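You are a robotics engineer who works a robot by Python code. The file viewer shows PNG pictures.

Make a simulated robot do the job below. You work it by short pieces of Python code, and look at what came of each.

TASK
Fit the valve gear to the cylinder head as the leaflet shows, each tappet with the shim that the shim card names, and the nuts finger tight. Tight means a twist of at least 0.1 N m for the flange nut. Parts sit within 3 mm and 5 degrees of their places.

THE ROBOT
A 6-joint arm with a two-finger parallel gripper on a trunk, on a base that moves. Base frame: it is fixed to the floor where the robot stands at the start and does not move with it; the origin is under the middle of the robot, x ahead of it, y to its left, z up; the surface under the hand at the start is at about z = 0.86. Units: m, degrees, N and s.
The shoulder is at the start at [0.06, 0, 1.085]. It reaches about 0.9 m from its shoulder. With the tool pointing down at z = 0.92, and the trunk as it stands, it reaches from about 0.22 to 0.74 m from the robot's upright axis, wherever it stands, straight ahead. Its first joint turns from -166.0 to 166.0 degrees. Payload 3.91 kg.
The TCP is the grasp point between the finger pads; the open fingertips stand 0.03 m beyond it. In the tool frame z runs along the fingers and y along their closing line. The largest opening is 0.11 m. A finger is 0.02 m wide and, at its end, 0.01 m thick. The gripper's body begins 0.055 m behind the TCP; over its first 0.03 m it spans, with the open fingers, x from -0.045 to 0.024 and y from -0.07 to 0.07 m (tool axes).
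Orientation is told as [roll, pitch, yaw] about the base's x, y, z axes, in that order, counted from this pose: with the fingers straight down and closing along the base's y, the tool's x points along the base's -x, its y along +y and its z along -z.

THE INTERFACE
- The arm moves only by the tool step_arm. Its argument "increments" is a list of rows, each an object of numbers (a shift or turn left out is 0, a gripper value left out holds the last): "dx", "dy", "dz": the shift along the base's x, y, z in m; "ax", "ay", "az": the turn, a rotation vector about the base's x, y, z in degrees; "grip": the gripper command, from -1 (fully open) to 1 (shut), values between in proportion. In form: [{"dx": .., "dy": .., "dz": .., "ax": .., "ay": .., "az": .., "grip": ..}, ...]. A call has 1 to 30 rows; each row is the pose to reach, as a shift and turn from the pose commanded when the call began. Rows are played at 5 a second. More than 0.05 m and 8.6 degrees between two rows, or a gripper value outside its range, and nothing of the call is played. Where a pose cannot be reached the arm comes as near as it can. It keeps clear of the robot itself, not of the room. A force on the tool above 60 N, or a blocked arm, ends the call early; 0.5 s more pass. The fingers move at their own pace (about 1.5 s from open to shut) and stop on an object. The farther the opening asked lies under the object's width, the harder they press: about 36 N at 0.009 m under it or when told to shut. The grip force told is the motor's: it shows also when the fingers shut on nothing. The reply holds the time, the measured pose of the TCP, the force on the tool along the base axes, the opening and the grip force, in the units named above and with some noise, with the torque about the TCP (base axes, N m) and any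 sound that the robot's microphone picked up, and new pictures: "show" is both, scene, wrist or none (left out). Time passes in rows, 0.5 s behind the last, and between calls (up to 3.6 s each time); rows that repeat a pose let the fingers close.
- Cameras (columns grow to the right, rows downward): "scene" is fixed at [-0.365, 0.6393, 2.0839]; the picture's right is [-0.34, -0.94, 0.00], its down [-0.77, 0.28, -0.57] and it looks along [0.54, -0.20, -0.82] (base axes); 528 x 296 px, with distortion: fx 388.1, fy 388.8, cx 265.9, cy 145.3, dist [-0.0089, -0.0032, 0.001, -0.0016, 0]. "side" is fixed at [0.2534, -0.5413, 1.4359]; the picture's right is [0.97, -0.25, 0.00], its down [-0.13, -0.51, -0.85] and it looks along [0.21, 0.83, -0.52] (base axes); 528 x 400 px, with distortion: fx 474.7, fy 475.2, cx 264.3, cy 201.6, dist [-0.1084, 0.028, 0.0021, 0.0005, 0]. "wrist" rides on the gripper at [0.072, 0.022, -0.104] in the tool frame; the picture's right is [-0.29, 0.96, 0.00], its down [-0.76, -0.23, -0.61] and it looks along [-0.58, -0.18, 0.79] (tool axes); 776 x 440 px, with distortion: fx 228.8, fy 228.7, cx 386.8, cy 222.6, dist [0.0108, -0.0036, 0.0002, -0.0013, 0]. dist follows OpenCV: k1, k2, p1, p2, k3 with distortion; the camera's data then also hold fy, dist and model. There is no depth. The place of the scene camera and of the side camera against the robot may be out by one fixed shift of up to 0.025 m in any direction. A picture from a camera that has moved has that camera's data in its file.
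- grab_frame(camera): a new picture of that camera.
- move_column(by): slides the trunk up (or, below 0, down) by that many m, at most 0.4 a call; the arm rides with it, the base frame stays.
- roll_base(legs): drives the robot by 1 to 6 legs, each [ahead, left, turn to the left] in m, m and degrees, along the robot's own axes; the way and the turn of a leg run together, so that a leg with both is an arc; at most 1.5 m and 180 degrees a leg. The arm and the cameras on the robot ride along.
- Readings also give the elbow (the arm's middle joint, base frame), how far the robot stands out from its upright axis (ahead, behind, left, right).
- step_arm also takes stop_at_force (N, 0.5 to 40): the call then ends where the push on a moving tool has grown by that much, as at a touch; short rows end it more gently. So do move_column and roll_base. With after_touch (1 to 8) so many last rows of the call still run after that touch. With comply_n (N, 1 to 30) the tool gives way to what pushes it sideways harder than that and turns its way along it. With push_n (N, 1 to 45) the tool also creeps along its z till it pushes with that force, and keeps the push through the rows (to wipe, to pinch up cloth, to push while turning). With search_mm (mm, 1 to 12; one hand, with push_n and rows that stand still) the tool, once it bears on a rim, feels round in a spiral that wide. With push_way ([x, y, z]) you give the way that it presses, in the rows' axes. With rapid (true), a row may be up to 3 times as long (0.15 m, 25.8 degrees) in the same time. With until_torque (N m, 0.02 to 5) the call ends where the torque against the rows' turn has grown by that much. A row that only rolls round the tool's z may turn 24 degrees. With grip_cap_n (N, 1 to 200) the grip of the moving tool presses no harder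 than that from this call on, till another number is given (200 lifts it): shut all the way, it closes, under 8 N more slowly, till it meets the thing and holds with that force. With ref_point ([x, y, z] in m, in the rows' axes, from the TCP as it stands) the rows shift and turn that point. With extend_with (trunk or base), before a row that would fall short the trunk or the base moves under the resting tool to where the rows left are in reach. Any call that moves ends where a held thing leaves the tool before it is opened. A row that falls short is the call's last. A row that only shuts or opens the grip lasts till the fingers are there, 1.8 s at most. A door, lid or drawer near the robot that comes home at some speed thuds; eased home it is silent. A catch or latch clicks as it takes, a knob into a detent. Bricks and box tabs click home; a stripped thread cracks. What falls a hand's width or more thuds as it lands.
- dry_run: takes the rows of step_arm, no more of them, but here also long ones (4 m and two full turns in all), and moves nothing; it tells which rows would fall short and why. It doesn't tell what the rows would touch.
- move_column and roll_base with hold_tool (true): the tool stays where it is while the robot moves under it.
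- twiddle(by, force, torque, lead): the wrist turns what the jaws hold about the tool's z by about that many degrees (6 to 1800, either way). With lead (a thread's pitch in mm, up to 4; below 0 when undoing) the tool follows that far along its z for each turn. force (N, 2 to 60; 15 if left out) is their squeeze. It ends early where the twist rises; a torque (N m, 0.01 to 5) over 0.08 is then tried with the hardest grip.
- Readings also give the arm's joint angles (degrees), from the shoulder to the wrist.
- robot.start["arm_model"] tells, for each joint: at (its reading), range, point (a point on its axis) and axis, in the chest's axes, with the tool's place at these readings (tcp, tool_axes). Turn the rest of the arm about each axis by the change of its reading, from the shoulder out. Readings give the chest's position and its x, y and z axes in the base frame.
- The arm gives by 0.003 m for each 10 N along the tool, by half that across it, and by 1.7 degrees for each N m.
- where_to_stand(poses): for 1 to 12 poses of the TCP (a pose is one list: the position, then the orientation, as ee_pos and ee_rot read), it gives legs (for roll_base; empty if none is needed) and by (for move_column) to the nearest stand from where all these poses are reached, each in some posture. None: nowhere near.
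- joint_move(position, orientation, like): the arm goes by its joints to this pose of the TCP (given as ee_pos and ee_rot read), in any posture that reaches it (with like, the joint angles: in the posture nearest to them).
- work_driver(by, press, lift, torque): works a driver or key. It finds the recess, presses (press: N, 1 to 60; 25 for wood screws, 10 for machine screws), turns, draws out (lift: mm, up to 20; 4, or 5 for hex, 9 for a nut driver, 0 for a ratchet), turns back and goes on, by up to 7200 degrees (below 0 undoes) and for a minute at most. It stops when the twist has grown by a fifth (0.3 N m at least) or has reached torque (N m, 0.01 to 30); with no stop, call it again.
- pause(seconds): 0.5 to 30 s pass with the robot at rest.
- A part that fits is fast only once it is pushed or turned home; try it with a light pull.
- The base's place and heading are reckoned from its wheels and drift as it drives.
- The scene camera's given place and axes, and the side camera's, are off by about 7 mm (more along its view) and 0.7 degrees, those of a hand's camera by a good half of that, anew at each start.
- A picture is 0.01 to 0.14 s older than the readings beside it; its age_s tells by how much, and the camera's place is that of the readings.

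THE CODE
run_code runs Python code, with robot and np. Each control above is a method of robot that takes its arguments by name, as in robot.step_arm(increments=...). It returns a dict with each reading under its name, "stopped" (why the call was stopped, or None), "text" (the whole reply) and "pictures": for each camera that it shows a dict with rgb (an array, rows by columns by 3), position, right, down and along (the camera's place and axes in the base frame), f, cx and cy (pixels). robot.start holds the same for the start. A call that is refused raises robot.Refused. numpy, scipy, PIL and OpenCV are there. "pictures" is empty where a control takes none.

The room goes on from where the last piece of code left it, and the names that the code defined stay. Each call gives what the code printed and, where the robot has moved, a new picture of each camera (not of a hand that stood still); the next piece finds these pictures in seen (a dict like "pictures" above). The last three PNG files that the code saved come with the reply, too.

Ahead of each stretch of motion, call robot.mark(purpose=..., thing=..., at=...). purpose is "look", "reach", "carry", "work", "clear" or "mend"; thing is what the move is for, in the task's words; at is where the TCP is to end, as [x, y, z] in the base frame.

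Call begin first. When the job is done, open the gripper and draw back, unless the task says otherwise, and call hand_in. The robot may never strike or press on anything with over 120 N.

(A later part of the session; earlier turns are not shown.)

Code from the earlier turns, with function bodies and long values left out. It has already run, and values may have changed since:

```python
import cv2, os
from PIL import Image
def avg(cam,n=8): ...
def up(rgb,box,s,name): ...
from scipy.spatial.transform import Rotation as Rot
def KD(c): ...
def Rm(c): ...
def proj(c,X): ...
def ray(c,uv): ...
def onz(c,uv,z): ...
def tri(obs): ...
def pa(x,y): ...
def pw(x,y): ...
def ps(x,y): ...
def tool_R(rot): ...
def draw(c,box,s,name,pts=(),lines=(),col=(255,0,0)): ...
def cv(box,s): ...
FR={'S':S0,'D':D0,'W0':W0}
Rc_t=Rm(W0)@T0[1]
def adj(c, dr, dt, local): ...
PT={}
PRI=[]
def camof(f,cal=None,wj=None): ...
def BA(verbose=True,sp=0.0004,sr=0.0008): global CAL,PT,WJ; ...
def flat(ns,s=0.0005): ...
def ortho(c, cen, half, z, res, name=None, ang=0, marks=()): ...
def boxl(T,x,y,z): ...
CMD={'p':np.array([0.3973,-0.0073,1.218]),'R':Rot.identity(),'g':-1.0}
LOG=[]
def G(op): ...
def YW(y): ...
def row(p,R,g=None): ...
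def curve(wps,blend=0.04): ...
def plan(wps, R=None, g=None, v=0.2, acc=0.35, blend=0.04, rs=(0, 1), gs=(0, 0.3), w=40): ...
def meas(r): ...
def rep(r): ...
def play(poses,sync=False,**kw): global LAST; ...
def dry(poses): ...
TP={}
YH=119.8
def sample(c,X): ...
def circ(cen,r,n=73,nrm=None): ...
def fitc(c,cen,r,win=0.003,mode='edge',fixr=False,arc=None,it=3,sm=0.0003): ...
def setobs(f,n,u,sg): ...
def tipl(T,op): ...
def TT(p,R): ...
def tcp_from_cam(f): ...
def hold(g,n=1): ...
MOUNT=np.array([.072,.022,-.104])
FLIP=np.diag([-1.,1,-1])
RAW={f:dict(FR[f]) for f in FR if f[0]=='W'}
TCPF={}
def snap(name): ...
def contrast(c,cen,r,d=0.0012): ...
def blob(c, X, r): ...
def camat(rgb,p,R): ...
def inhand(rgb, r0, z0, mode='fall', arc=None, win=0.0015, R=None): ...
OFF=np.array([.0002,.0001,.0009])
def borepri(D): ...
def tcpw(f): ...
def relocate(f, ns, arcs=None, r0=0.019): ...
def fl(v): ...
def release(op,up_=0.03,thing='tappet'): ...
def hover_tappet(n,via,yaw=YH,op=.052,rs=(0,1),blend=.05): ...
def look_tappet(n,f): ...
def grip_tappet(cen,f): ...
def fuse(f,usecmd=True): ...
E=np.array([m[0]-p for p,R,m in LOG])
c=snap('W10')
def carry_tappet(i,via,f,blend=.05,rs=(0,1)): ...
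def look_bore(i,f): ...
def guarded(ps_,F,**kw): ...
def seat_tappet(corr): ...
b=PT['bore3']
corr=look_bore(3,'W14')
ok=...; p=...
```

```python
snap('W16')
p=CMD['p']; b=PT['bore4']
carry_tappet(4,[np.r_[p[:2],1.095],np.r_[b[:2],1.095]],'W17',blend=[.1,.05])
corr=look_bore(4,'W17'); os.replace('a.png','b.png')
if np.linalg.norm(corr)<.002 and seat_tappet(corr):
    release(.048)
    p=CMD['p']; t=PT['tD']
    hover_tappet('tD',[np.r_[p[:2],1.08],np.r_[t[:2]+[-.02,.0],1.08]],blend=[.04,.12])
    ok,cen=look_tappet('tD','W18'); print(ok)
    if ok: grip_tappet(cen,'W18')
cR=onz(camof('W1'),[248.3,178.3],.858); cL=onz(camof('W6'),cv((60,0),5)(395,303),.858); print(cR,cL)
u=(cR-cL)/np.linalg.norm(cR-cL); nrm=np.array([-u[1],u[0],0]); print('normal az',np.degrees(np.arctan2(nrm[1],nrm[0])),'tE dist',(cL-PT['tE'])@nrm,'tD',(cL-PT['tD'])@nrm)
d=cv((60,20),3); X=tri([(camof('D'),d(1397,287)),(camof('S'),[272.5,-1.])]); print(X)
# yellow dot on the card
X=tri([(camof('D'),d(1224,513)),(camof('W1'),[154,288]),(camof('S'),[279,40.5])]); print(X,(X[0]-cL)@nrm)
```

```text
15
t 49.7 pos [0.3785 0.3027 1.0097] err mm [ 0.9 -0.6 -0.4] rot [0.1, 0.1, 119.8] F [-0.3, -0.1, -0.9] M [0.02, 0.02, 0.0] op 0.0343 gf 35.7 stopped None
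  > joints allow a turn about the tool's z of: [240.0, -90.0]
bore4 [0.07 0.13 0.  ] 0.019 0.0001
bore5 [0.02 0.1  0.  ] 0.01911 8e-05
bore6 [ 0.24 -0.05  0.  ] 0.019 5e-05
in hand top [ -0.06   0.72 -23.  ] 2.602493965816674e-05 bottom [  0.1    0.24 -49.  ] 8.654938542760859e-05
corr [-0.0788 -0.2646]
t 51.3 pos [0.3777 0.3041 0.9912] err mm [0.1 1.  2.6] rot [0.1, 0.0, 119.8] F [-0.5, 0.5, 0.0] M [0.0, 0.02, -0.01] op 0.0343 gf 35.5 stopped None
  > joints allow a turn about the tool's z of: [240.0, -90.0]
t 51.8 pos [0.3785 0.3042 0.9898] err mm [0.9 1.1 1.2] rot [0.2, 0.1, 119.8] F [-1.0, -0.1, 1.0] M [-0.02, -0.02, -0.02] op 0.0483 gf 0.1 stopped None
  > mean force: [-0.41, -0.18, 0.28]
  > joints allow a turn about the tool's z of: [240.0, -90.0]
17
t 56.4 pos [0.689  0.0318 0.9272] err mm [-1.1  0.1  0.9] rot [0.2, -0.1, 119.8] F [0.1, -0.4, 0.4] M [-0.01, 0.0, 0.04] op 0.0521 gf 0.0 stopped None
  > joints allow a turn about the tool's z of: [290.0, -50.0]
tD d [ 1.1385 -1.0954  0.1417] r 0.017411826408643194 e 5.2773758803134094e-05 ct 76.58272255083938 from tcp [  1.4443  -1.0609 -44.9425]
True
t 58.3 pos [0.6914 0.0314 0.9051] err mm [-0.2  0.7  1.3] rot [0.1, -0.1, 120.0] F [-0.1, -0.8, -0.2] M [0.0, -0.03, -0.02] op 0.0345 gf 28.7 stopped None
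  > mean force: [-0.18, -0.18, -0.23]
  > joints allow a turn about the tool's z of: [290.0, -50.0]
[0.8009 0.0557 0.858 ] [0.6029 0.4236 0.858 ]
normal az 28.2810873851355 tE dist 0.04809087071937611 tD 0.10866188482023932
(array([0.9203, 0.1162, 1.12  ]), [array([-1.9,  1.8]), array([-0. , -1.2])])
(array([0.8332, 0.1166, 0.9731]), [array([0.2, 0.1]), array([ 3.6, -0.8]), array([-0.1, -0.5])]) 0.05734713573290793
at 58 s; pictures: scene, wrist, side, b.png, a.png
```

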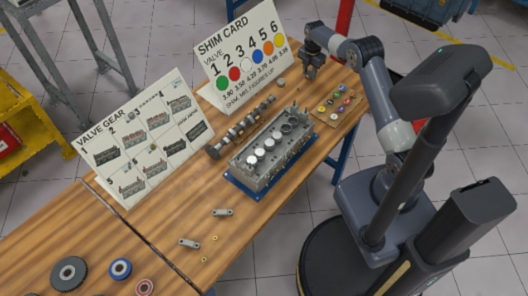

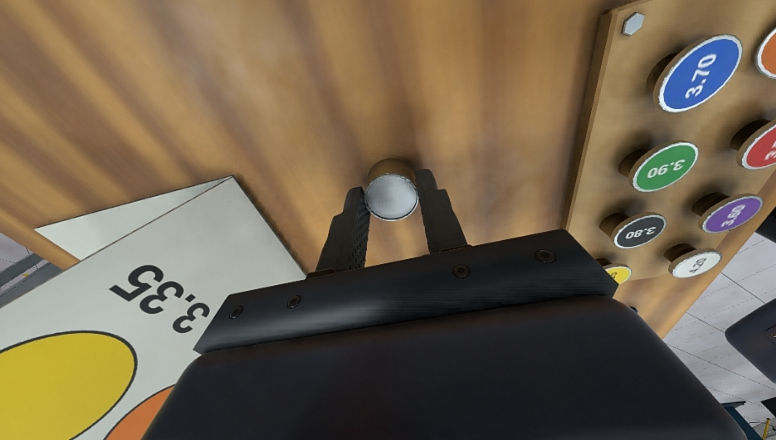

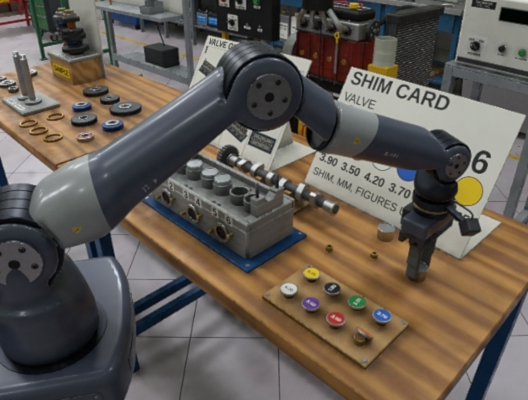

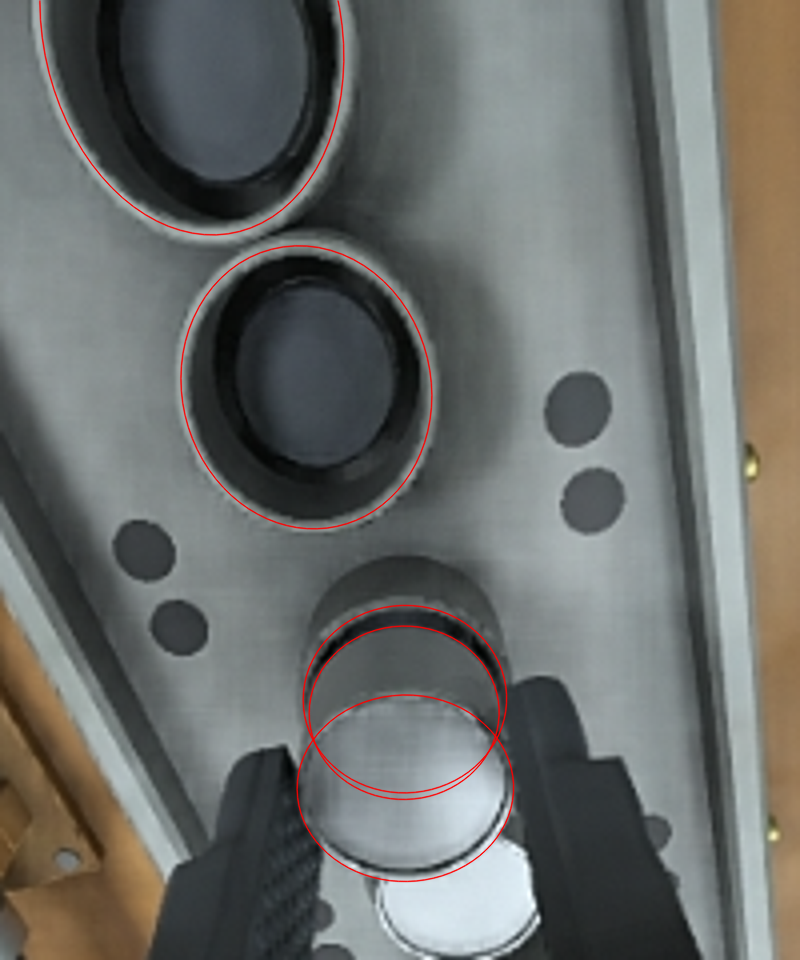

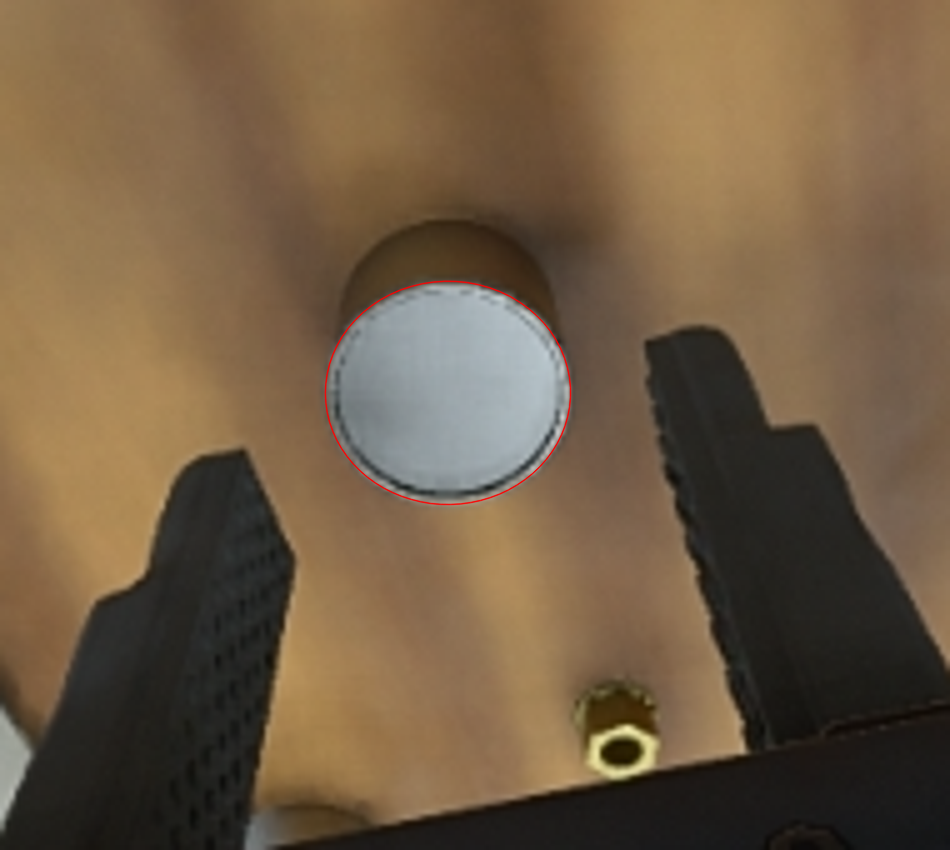

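```python
snap('W19')
p=CMD['p']; b=PT['bore5']
carry_tappet(5,[np.r_[p[:2]+[-.01,0],1.10],np.r_[b[:2],1.10]],'W20',blend=[.13,.05])
corr=look_bore(5,'W20'); os.replace('a.png','b.png')
if np.linalg.norm(corr)<.002 and seat_tappet(corr):
    release(.048)
    p=CMD['p']; t=PT['tE']
    hover_tappet('tE',[np.r_[p[:2],1.08],np.r_[t[:2]+[-.01,.0],1.08]],blend=[.04,.10],op=.048)
    ok,cen=look_tappet('tE','W21'); print(ok)
    if ok: grip_tappet(cen,'W21')
```

```text
17
t 62.2 pos [0.4045 0.2577 1.0101] err mm [0.1 0.4 0. ] rot [0.3, -0.1, 119.8] F [-1.0, -0.4, -1.0] M [0.0, -0.03, -0.01] op 0.0344 gf 29.2 stopped None
  > joints allow a turn about the tool's z of: [250.0, -90.0]
bore5 [0.5  0.12 0.  ] 0.019 0.00016
bore6 [0.42 0.11 0.  ] 0.01898 0.00011
in hand top [  0.58  -1.08 -23.  ] 0.00010489334652388473 bottom [ -0.3    1.16 -49.  ] 9.241648102775038e-05
corr [0.3535 0.124 ]
t 63.8 pos [0.4055 0.2569 0.9894] err mm [ 0.7 -0.5  0.8] rot [0.2, -0.2, 119.9] F [-0.1, -0.4, -1.3] M [-0.04, 0.02, -0.02] op 0.0344 gf 29.1 stopped None
  > joints allow a turn about the tool's z of: [250.0, -90.0]
t 65.3 pos [0.405  0.2577 0.9896] err mm [0.2 0.3 1. ] rot [0.3, -0.1, 119.9] F [-0.7, 0.0, 0.9] M [-0.03, 0.0, 0.0] op 0.0484 gf 0.0 stopped None
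  > mean force: [-0.09, 0.18, -0.17]
  > joints allow a turn about the tool's z of: [250.0, -90.0]
15
t 68.8 pos [0.6911 0.1601 0.9272] err mm [ 1.8 -1.1  0.9] rot [0.3, -0.2, 119.9] F [-0.4, 0.2, -0.4] M [0.04, 0.01, 0.0] op 0.0484 gf 0.0 stopped None
  > joints allow a turn about the tool's z of: [270.0, -60.0]
tE d [0.579  0.6882 0.1566] r 0.017446112187693298 e 5.0903395085679704e-05 ct 60.362358332496626 from tcp [  0.2473   0.946  -44.9498]
True
t 71.1 pos [0.6896 0.1603 0.9043] err mm [ 0.1 -1.8  0.5] rot [-0.3, 0.1, 119.9] F [0.3, 0.3, 0.5] M [-0.01, -0.03, -0.01] op 0.0339 gf 35.4 stopped None
  > mean force: [0.24, -0.02, -0.08]
  > joints allow a turn about the tool's z of: [270.0, -60.0]
at 71 s; pictures: scene, wrist, side, b.png, a.png
```

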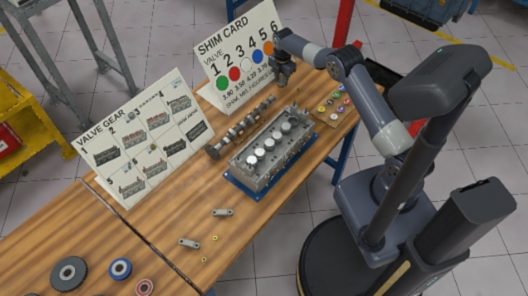

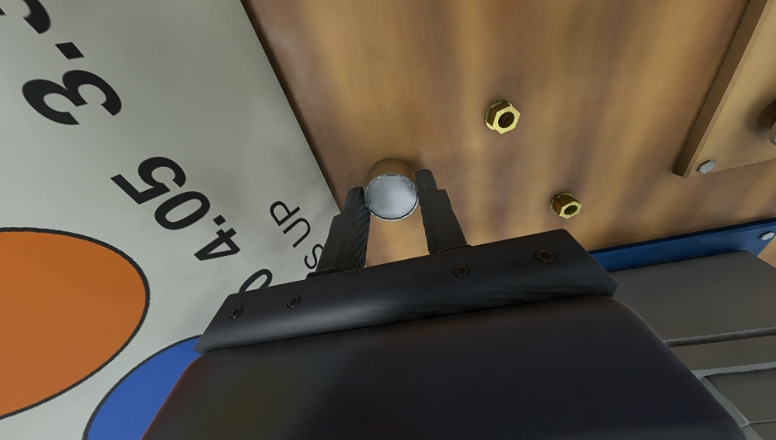

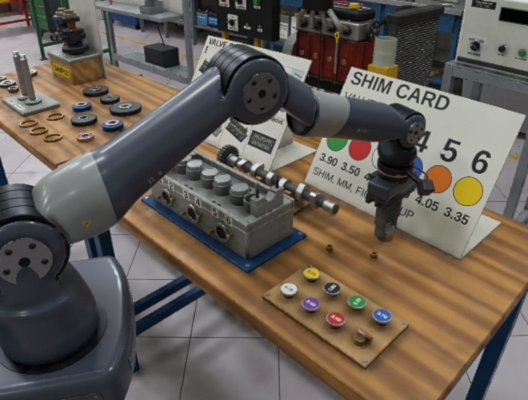

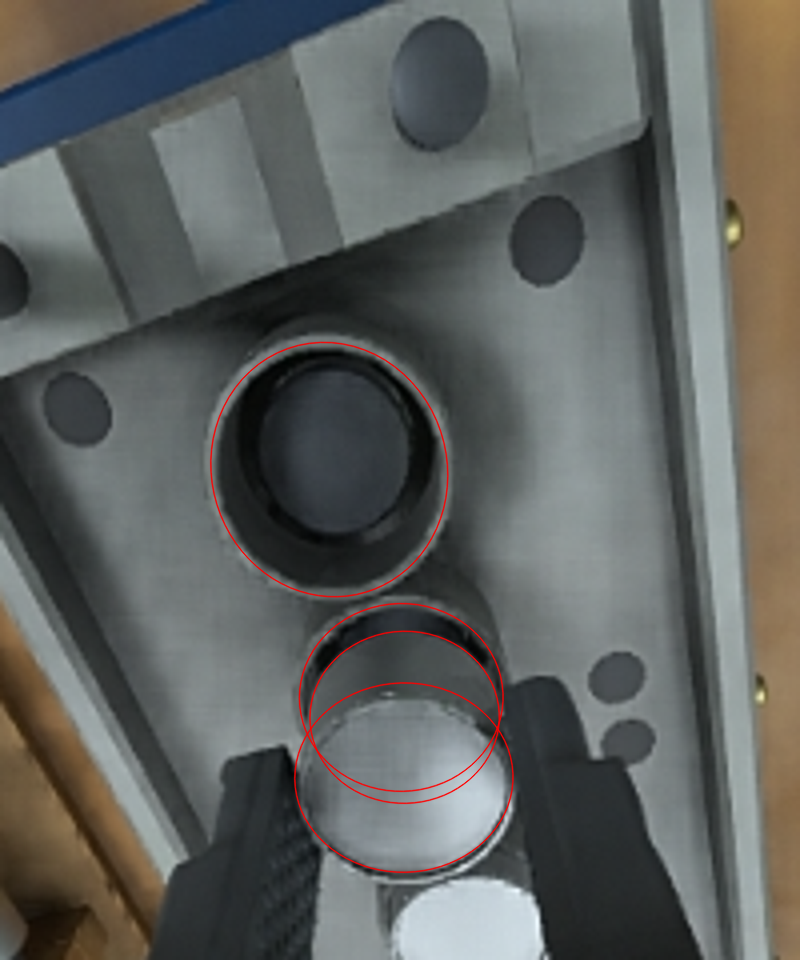

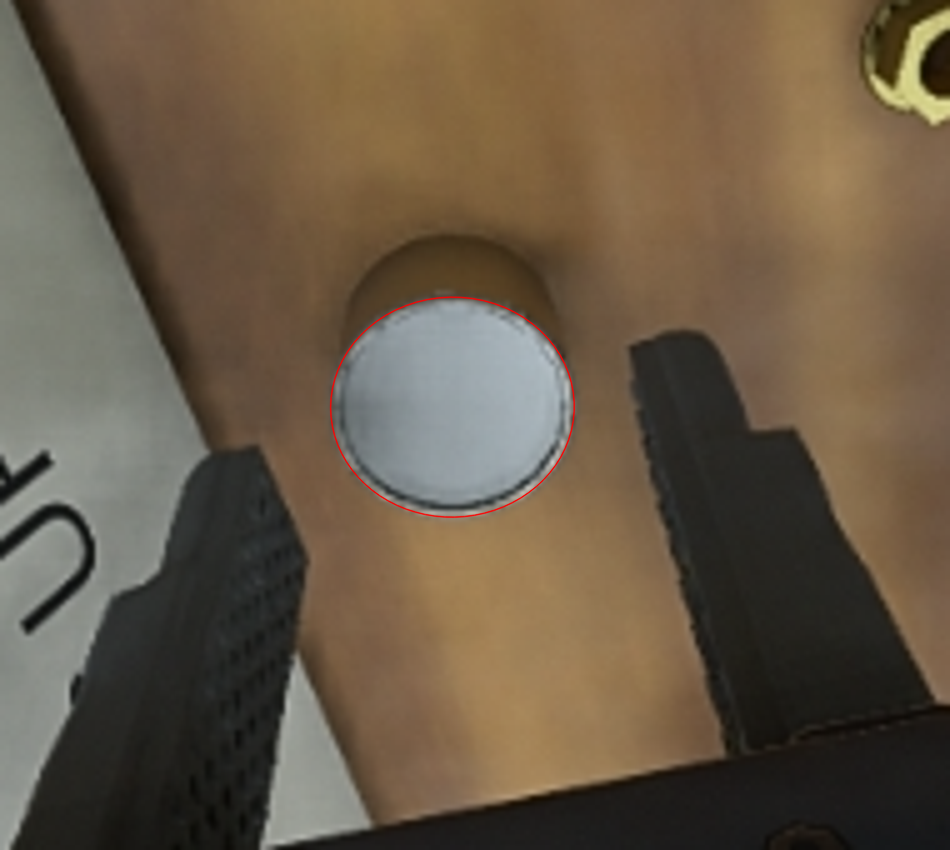

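```python
snap('W22')
p=CMD['p']; b=PT['bore6']
carry_tappet(6,[np.r_[p[:2]+[-.01,0],1.10],np.r_[b[:2],1.10]],'W23',blend=[.11,.04])
corr=look_bore(6,'W23'); up(FR['W23']['rgb'],(250,0,530,240),4,'b.png')
up(FR['W20']['rgb'],(200,0,530,240),4,'c.png')
```

```text
15
t 74.5 pos [0.4256 0.2219 1.0107] err mm [ 0.7 -0.   0.6] rot [0.3, 0.0, 119.8] F [-0.1, 0.4, -0.9] M [0.01, 0.0, 0.03] op 0.0339 gf 35.5 stopped None
  > joints allow a turn about the tool's z of: [260.0, -80.0]
bore6 [ 0.15 -0.42  0.  ] 0.019 9e-05
in hand top [  0.74  -1.16 -23.  ] 0.00012787553420896478 bottom [ -0.2    0.85 -49.  ] 0.00011500140032028418
corr [-0.0187 -0.351 ]
at 75 s; pictures: scene, wrist, side, a.png, b.png, c.png
```

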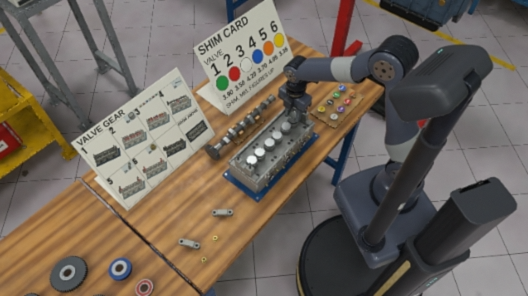

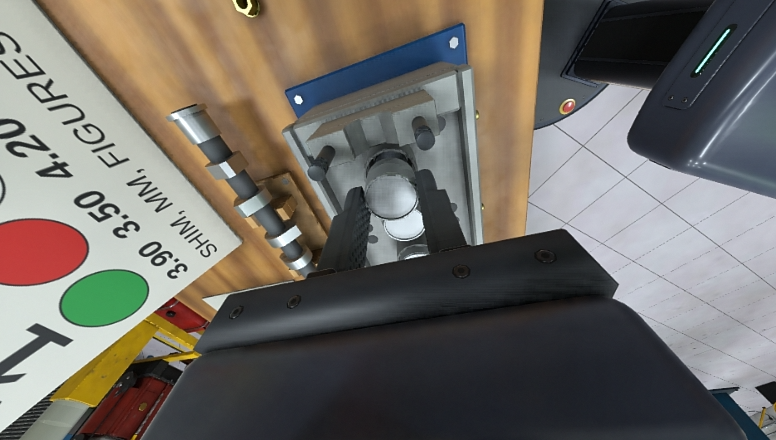

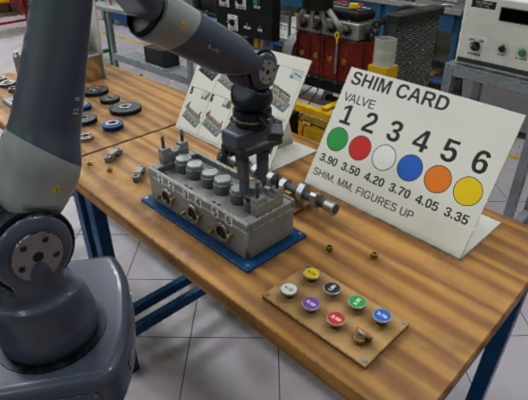

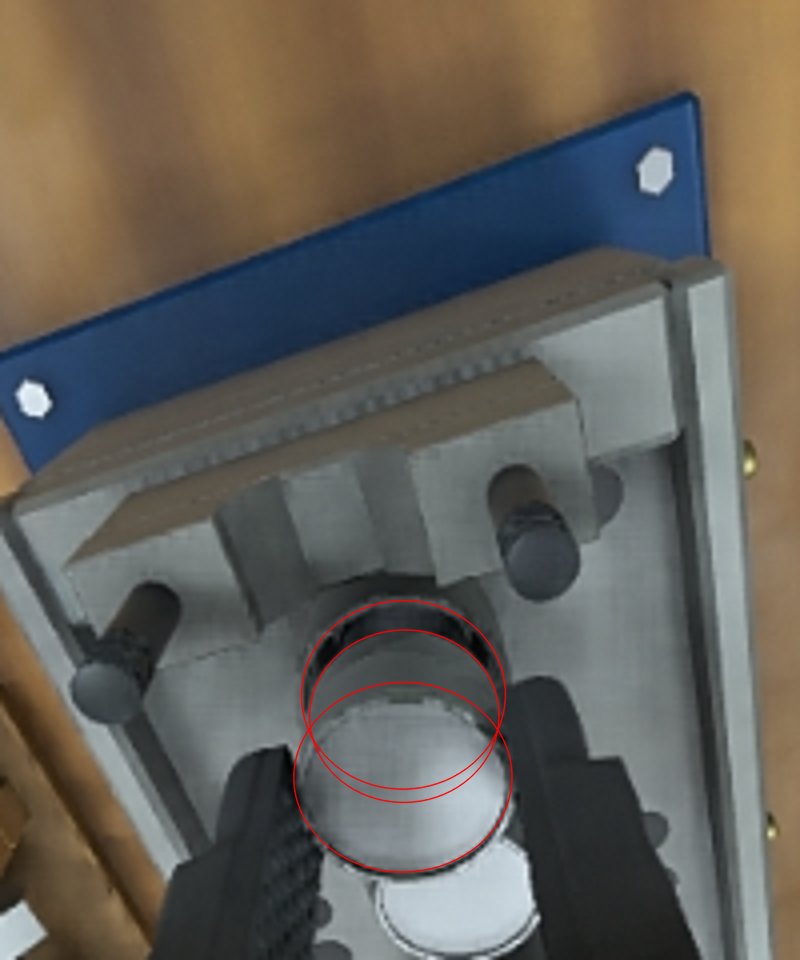

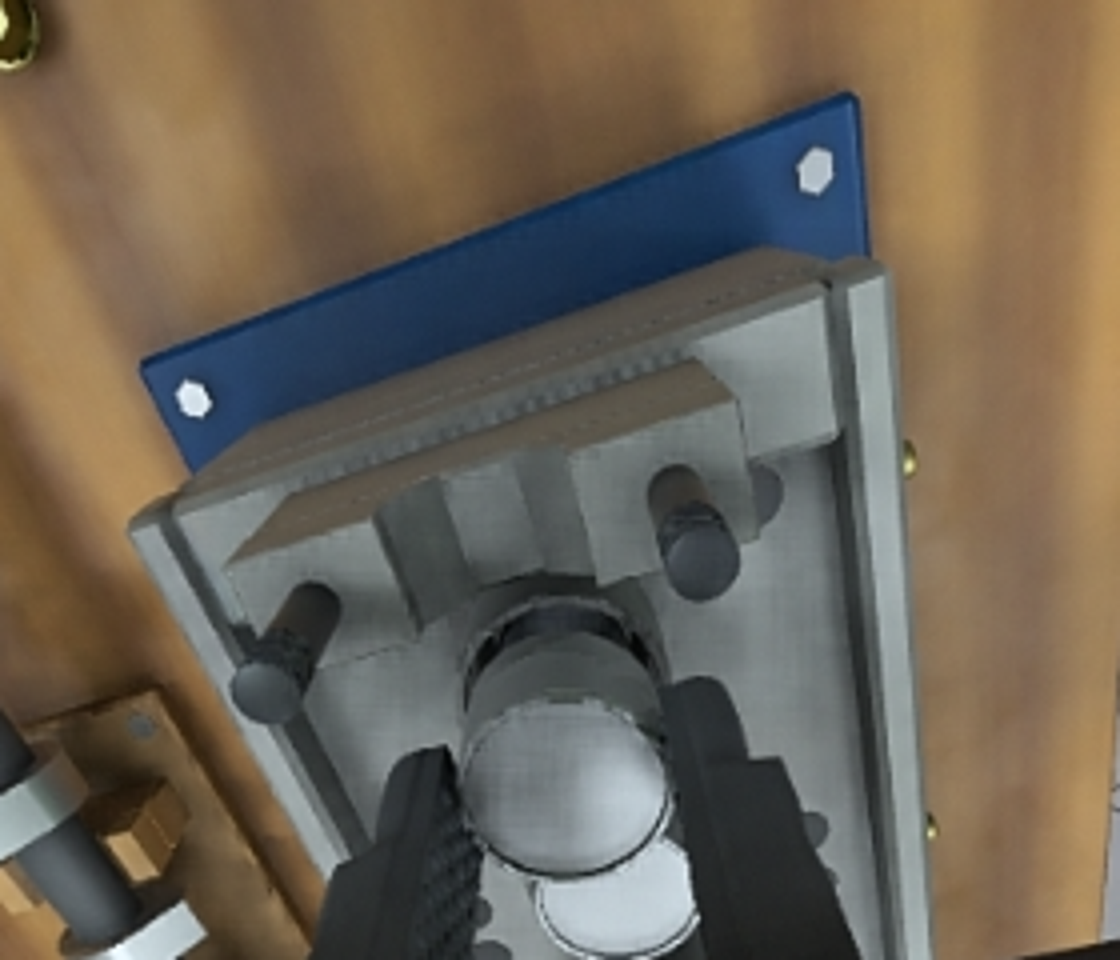

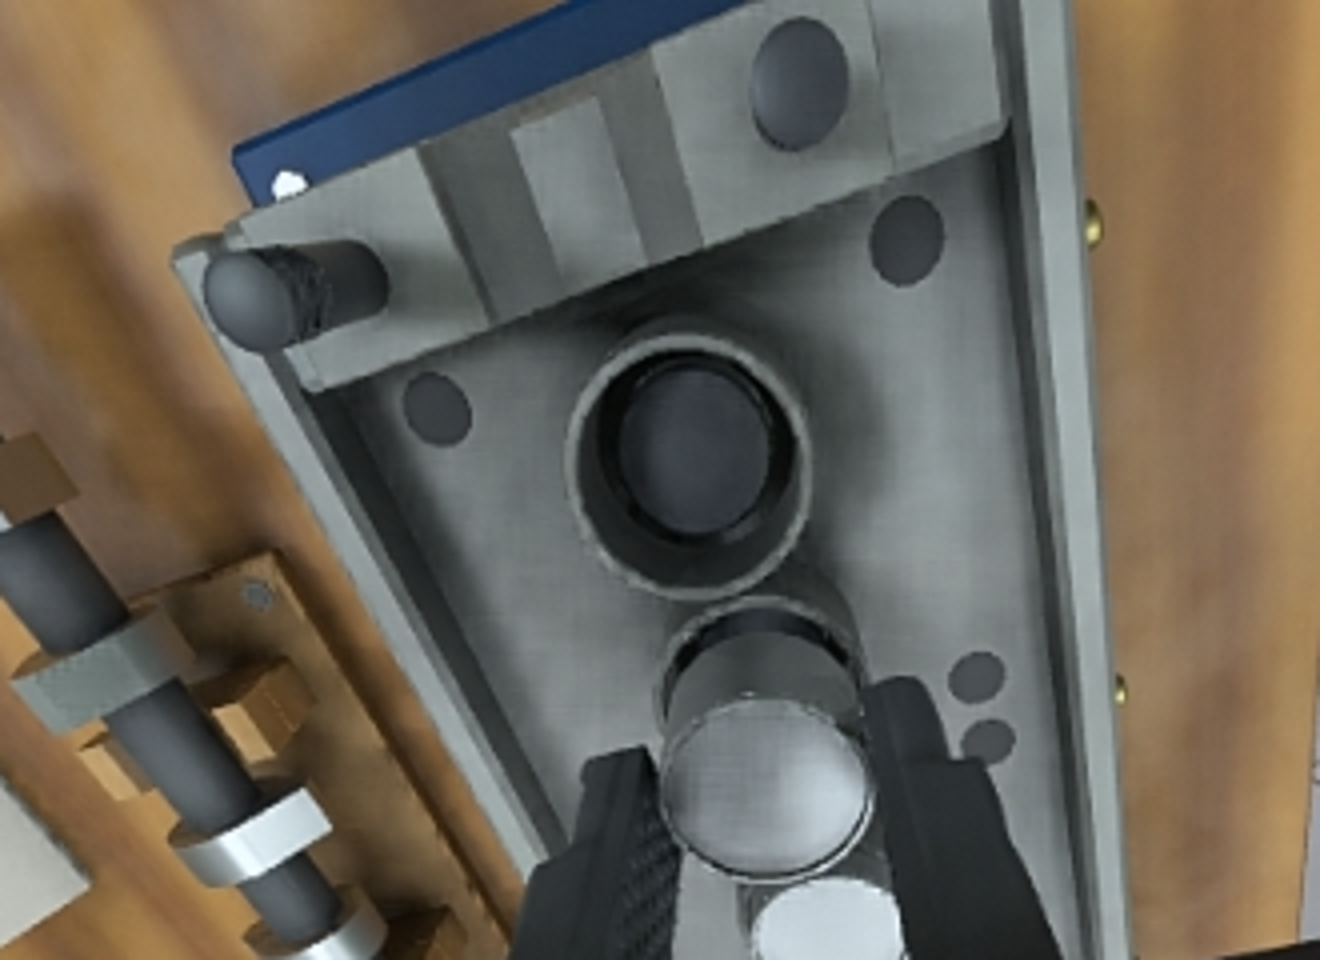

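```python
TH={'green':.0039,'red':.0035,'white':.0042,'blue':.0037,'orange':.00405,'yellow':.00335}
def hover_shim(n,via,blend,rs=(0,1)):
    t=PT[n]; robot.mark(purpose='reach',thing=n+' shim',at=fl([t[0],t[1],.910]))
    ps_=plan(via+[np.r_[t[:2],.883+.03+.012]-OFF],YW(YH),G(.043),v=.22,blend=blend,rs=rs,gs=(.2,.5)); print(len(ps_))
    return play(ps_)
if seat_tappet(np.array([.00025,-.0008])):
    release(.048)
    p=CMD['p']; t=PT['green']
    hover_shim('green',[np.r_[p[:2],1.075],np.r_[t[:2],1.075]],[.025,.12])
    c=snap('W24')
    for n in ('green','blue','red'):
        print(n,fitc(c,PT[n],.0151,win=.002,mode='fall'),PT[n])
    draw(c,(290,0,690,270),3.5,'a.png',[],[circ(PT[n],.0151) for n in ('green','blue','red','purple','black')])
```

```text
t 76.0 pos [0.4257 0.2207 0.9897] err mm [ 0.5 -0.4  1.1] rot [0.3, -0.1, 119.8] F [-0.2, 1.3, 0.1] M [0.01, 0.0, 0.03] op 0.0339 gf 35.4 stopped None
  > joints allow a turn about the tool's z of: [260.0, -80.0]
t 76.6 pos [0.4262 0.2208 0.9887] err mm [ 1.  -0.3  0.1] rot [0.3, 0.0, 119.8] F [-0.2, -0.6, 0.4] M [0.04, -0.01, -0.02] op 0.0479 gf 0.0 stopped None
  > mean force: [-0.35, 0.23, 0.46]
  > joints allow a turn about the tool's z of: [260.0, -80.0]
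14
t 80.0 pos [ 0.5432 -0.0255  0.9253] err mm [ 0.9 -0.3  1.2] rot [0.2, -0.1, 119.7] F [-0.1, 0.3, 0.3] M [0.02, -0.01, 0.03] op 0.0429 gf 0.1 stopped None
  > joints allow a turn about the tool's z of: [290.0, -50.0]
green (array([ 0.5422, -0.0247,  0.8831]), np.float64(0.015201383982292765), np.float64(9.340530717048129e-05)) [ 0.5425 -0.0251  0.8831]
blue (array([ 0.5685, -0.0647,  0.883 ]), np.float64(0.015127199948150543), np.float64(9.154185020109344e-05)) [ 0.5691 -0.0651  0.883 ]
red (array([ 0.4942, -0.0513,  0.8827]), np.float64(0.015094101112927775), np.float64(5.430839611946719e-05)) [ 0.4945 -0.0517  0.8827]
at 80 s; pictures: scene, wrist, side, a.png
```

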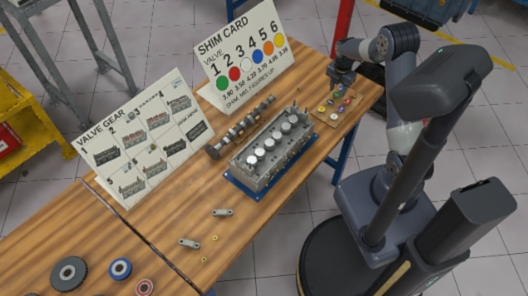

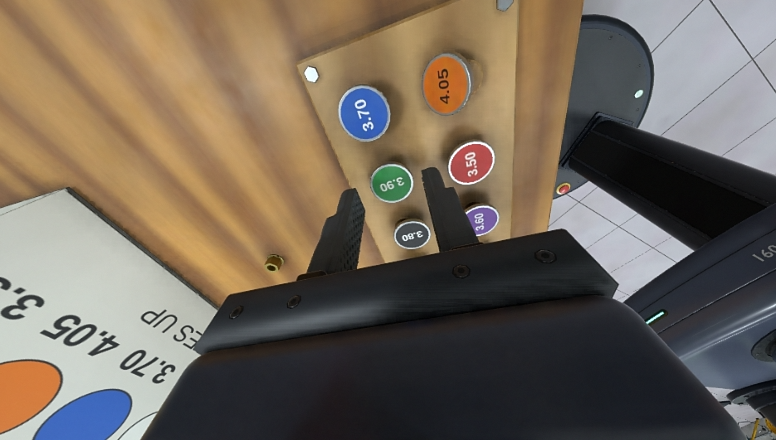

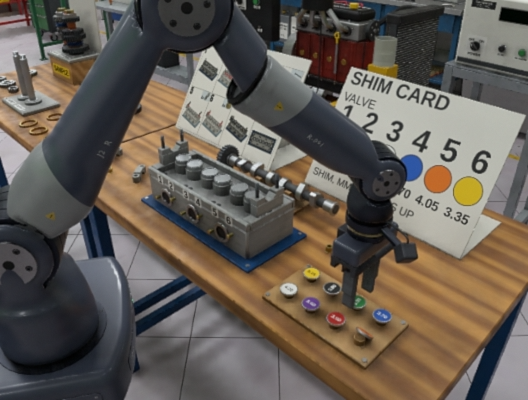

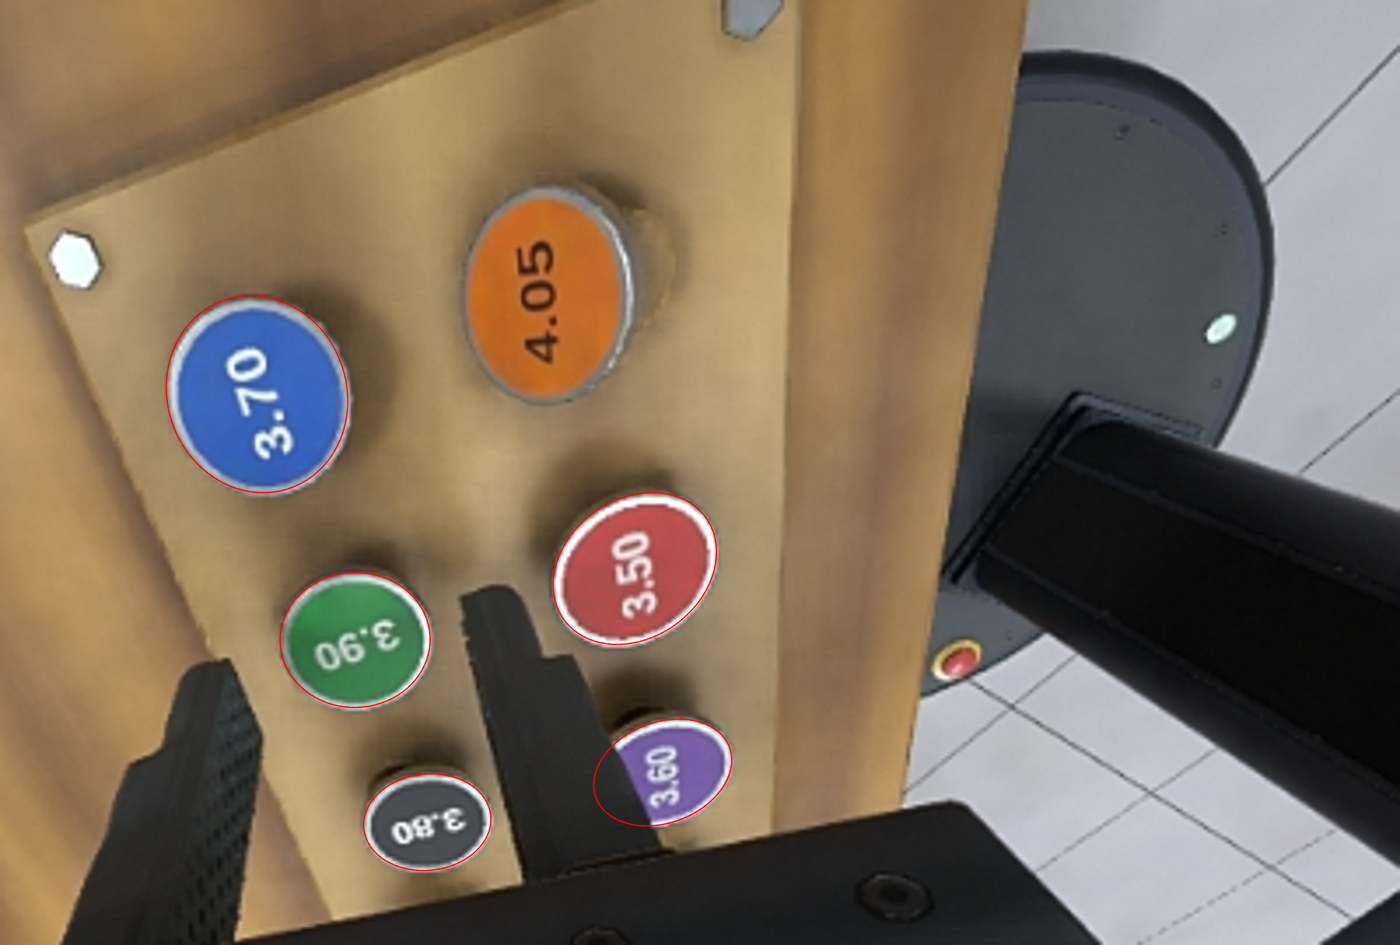

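```python
OFF=np.array([.0002,.0001,.0012])
for f in RAW:
    if f!='W8': fuse(f)
WJ={}
vis={'W13':['yellow'],'W12':['yellow','white'],'W15':['black','purple','green','white'],'W16':['black','purple','white'],'W18':['blue','green','black'],'W19':['blue','green','black','white'],'W24':['blue','green','red','black'],'W4':['blue','green','red','purple']}
for f,ns in vis.items():
    c=camof(f)
    for n in ns:
        cen,r_,e=fitc(c,PT[n],.0151,win=.002,mode='fall'); good=e<.00017 and abs(r_-.0151)<.0004
        print(f,n,((cen-PT[n])*1e3).round(1)[:2],round(r_*1e3,2),round(e*1e3,2),good)
        if good: setobs(f,n,proj(c,cen),.2)
c=camof('W23')
for n in ('b1','b2'): setobs('W23',n,proj(c,blob(c,PT[n],.008)),.3)
q=cv((250,0),4); setobs('W23','st6n',q(701,567),.5); setobs('W23','st6f',q(266,693),.5)
q=cv((200,0),4); setobs('W20','st6n',q(800,80),.5); setobs('W20','st6f',q(248,301),.5)
PRI[4]=lambda D:(lambda z:(z-z.mean())/.0001)(np.array([D[n][2]-t for n,t in (('white',.0042),('yellow',.00335),('purple',.0036),('black',.0038),('red',.0035),('green',.0039),('blue',.0037))]))
import time; t0=time.time()
sd=BA(sp=.0004,sr=.0013); print(time.time()-t0)
for n in PT: print(n,PT[n],(sd[n]*1e3).round(1))
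```

```text
W13 yellow [0.1 0.8] 15.15 0.05 True
W12 yellow [-0.5  0.6] 15.12 0.08 True
W12 white [-0.7  0.7] 14.69 0.18 False
W15 black [-0.3 -0.3] 15.07 0.05 True
W15 purple [-0.3 -0.3] 15.04 0.05 True
W15 green [-0.3 -0.5] 15.23 0.05 True
W15 white [-1.1 -0.4] 15.19 0.08 True
W16 black [-0.1 -0.2] 15.06 0.05 True
W16 purple [-0.1 -0.1] 14.99 0.05 True
W16 white [-0.9 -0.2] 15.12 0.08 True
W18 blue [ 1.3 -0.6] 14.98 0.05 True
W18 green [ 1.5 -0.6] 15.05 0.05 True
W18 black [ 1.7 -0.9] 15.08 0.11 True
W19 blue [ 1.2 -0.1] 14.97 0.05 True
W19 green [ 1.4 -0.1] 15.07 0.05 True
W19 black [ 1.5 -0.3] 15.09 0.14 True
W19 white [ 1.1 -0.2] 14.72 0.21 False
W24 blue [-0.6  0.4] 15.15 0.09 True
W24 green [-0.3  0.5] 15.23 0.1 True
W24 red [-0.4  0.5] 15.12 0.06 True
W24 black [-0.3  0.5] 15.24 0.1 True
W4 blue [0.7 0.2] 15.06 0.05 True
W4 green [0.7 0.3] 15.15 0.1 True
W4 red [0.8 0.2] 15.19 0.11 True
W4 purple [1.  0.1] 15.2 0.21 False
cost 44.138665952379995 524
S [-0.3861  0.458  -0.0938] [ -1.5948 -13.9281  -8.1087] sd [0.2026 0.1927 0.1282] [4.0588 4.3986 5.3771]
D [-0.0042 -0.1758  0.0656] [ -2.5986 -10.1865  -1.9402] sd [0.0997 0.0701 0.0603] [1.1303 1.0438 1.1746]
W [ 0.0027 -0.1623 -0.4845] [-2.3524 -1.3914  0.308 ] sd [0.0737 0.0651 0.0521] [0.316  0.3771 0.6671]
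D rms 0.24 [] 
S rms 0.33 [] 
W0 rms 0.24 [] [-0.1  0.1  0.1]
W1 rms 0.15 [] [ 0.1  0.  -0.2]
W2 rms 0.12 [] [ 0.2 -0.4 -0.1]
W3 rms 0.12 [] [-0.1 -0.3 -0.3]
Dn rms 0.12 [] 
W6 rms 0.20 [] [ 0.1 -0.1  0.6]
W7 rms 0.07 [] [-0.2 -0.1 -0.1]
W9 rms 0.02 [] [ 0.  -0.1 -0.1]
W10 rms 0.05 [] [0.2 0.  0. ]
W11 rms 0.11 [] [ 0.2  0.1 -0. ]
W12 rms 0.04 [] [ 0.5 -0.1 -0.1]
W14 rms 0.07 [] [-0.2  0.3 -0. ]
W15 rms 0.06 [] [ 0.4  0.4 -0.1]
W17 rms 0.11 [] [-0.1  0.  -0.1]
W18 rms 0.04 [] [-0.5  0.5  0.3]
W20 rms 0.17 [] [-0.4  0.  -0.2]
W21 rms 0.02 [] [-0.  -0.1 -0. ]
W23 rms 0.22 [] [-0.1  0.1  0.1]
W13 rms 0.02 [] [-0.  -0.3 -0. ]
W16 rms 0.03 [] [ 0.1  0.3 -0.1]
W19 rms 0.08 [] [-0.5  0.2  0.2]
W24 rms 0.09 [] [ 0.5 -0.4  0.1]
W4 rms 0.06 [] [-0.2 -0.2  0. ]
25.604029417037964
b1 [0.5192 0.2077 0.8671] [0.5 0.6 1. ]
b2 [0.391  0.1331 0.8671] [0.4 0.5 1. ]
b3 [0.2152 0.4344 0.8671] [0.5 0.6 1.1]
black [0.5145 0.0176 0.8828] [0.3 0.4 0.7]
blue [ 0.5692 -0.0651  0.8827] [0.3 0.4 0.6]
bore1 [0.3099 0.4204 0.9564] [0.4 0.5 0.8]
bore2 [0.3305 0.385  0.9565] [0.3 0.5 0.8]
bore3 [0.3572 0.3389 0.9566] [0.3 0.4 0.8]
bore4 [0.3778 0.3035 0.9566] [0.3 0.4 0.8]
bore5 [0.4046 0.2574 0.9566] [0.3 0.4 0.8]
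bore6 [0.4251 0.2219 0.9567] [0.3 0.4 0.8]
cardL [0.601  0.4235 0.8606] [1.2 0.9 1.4]
green [ 0.5427 -0.025   0.8829] [0.3 0.4 0.6]
leafR [0.5292 0.4976 0.8604] [1.  1.2 1.4]
nutB [0.638  0.1048 0.8686] [0.5 0.9 1.2]
purple [ 0.4671 -0.0088  0.8826] [0.3 0.4 0.6]
red [ 0.4946 -0.0517  0.8825] [0.3 0.4 0.6]
sc1 [0.4075 0.0455 0.869 ] [0.5 0.6 0.8]
sc2 [ 0.5102 -0.1309  0.8691] [0.4 0.4 0.7]
sc3 [ 0.6034 -0.0764  0.8688] [0.4 0.4 0.7]
sc4 [0.5006 0.1    0.8693] [0.6 0.7 0.8]
st6f [0.4665 0.2024 1.0142] [0.4 0.5 1. ]
st6n [0.4215 0.1761 1.0147] [0.3 0.4 0.9]
tA [0.4891 0.133  0.8821] [0.4 0.5 0.8]
tB [0.5585 0.0628 0.8821] [0.3 0.4 0.8]
tC [ 0.6495 -0.0291  0.8821] [0.4 0.4 0.8]
tD [0.6908 0.0317 0.882 ] [0.4 0.5 0.8]
tE [0.69   0.1619 0.882 ] [0.5 0.6 0.8]
white [0.4419 0.0344 0.8832] [0.3 0.4 0.6]
yellow [0.4935 0.0646 0.8823] [0.3 0.4 0.7]
tC2 [ 0.703  -0.0206  0.882 ] [0.4 0.5 0.8]
tF [0.1628 0.4858 0.882 ] [0.5 0.5 0.8]
at 80 s; pictures: none, as the robot has not moved
```

```python
ZP=0.8790
def look_shim(n,f,new=True):
    c=snap(f) if new else camat(FR[f]['rgb'],*TCPF[f]); cen,rr,e=fitc(c,np.r_[PT[n][:2],ZP+TH[n]],0.0151,win=.0022,mode='fall'); ct=contrast(c,cen,rr,.0007)
    print(n,'d',(cen-PT[n])*1e3,'r',rr,'e',e,'ct',ct,'from tcp',(cen-TCPF[f][0])*1e3)
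    draw(c,(300,100,490,270),5,'a.png',[],[circ(cen,rr)])
    return ct>30 and e<.0002 and abs(rr-.0151)<.0004,cen
def grip_shim(cen,f,zt=0.0009):
    tgt=np.r_[CMD['p'][:2]+(cen-TCPF[f][0])[:2],ZP+zt+.03-OFF[2]]
    ps_=plan([tgt],v=.06,acc=.15); ps_+=[(ps_[-1][0],ps_[-1][1],None),(ps_[-1][0],ps_[-1][1],G(.025))]
    return play(ps_)
ok,cen=look_shim('green','W24',False); print(ok)
if ok:
    grip_shim(cen,'W24'); c=snap('W25')
    draw(c,(340,140,450,240),9,'a.png',[],[circ(cen,.0151)])
    print(inhand(c['rgb'],.0151,-.027))
    FR['Dn2']=robot.grab_frame(camera='side')['pictures']['side']; up(FR['Dn2']['rgb'],(320,270,390,330),12,'b.png')
```

```text
green d [-0.4757  0.4488 -0.018 ] r 0.015248077357815292 e 9.428075422741376e-05 ct 171.00981554425684 from tcp [ -0.4596   0.5664 -42.3519]
True
t 81.8 pos [ 0.5411 -0.0251  0.9114] err mm [-0.7 -0.5  2.7] rot [0.2, -0.1, 119.7] F [-0.2, 0.4, 0.9] M [0.01, -0.04, -0.01] op 0.0295 gf 17.8 stopped None
  > mean force: [0.12, 0.25, 0.71]
  > joints allow a turn about the tool's z of: [290.0, -50.0]
(array([ 0.0003, -0.    , -0.027 ]), np.float64(0.015214743041019026), np.float64(0.0001177383835739418), array([ 0.0004, -0.0006, -0.026 ]))
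at 82 s; pictures: scene, wrist, side, a.png, b.png
```

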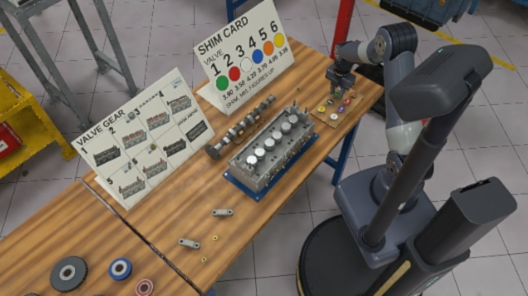

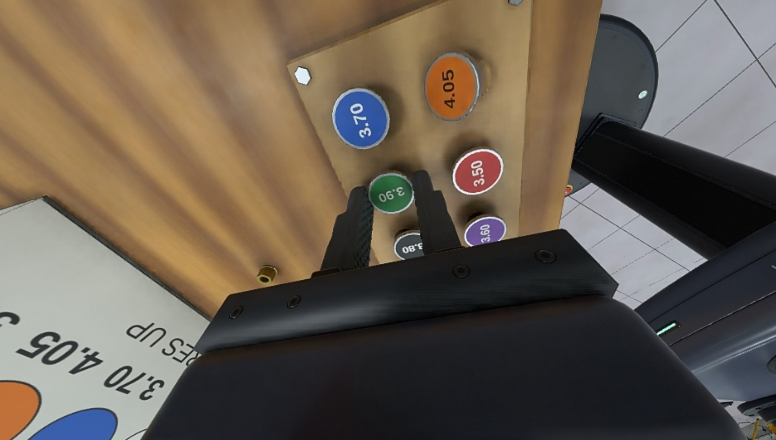

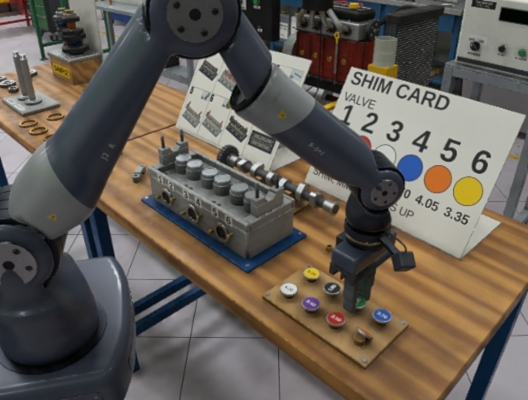

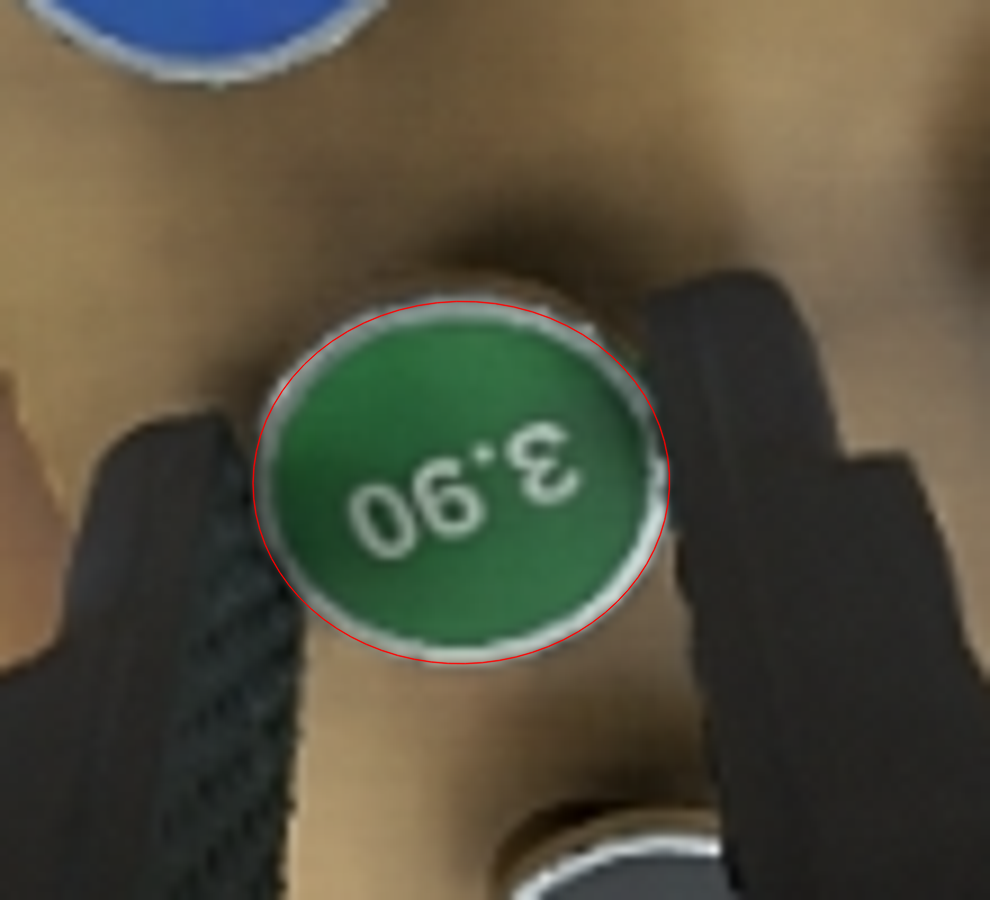

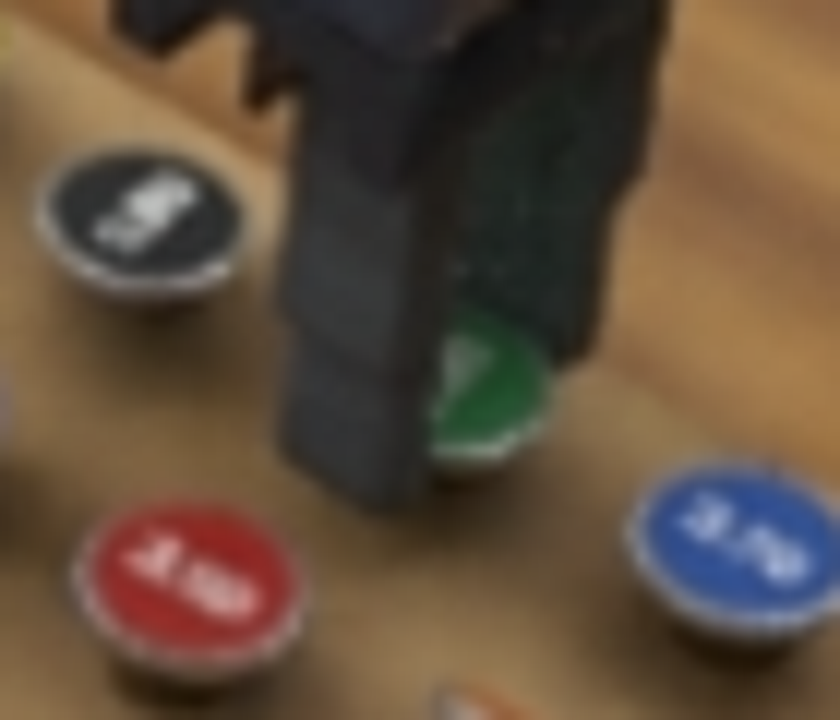

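```python
ZR=0.9655
def carry_shim(n,i,via,blend,rs=(0,1)):
    b=PT['bore%d'%i]; robot.mark(purpose='carry',thing=n+' shim',at=fl([b[0],b[1],.996]))
    ps_=plan(via+[np.r_[b[:2],1.009]-OFF],YW(YH),v=.22,blend=blend,rs=rs); print(len(ps_))
    return play(ps_)
p=CMD['p']; b=PT['bore1']
carry_shim('green',1,[np.r_[p[:2],1.08],np.r_[b[:2],1.08]],[.12,.06])
c=snap('W26')
draw(c,(310,60,470,240),6,'a.png',[],[circ(np.r_[PT['bore%d'%i][:2],ZR],.0174) for i in (1,2,3)])
up(c['rgb'],(310,60,470,240),6,'b.png')
print(inhand(c['rgb'],.0151,-.027))
```

```text
19
t 86.0 pos [0.3084 0.4201 1.0082] err mm [-1.3 -0.2  0.4] rot [-0.1, 0.0, 119.8] F [0.4, 0.5, -0.8] M [0.01, -0.02, 0.01] op 0.0295 gf 17.7 stopped None
  > joints allow a turn about the tool's z of: [230.0, -110.0]
(array([ 0.0002, -0.    , -0.027 ]), np.float64(0.015245599858391613), np.float64(0.00014582069076705105), array([ 0.0004, -0.0007, -0.0258]))
at 86 s; pictures: scene, wrist, side, a.png, b.png
```

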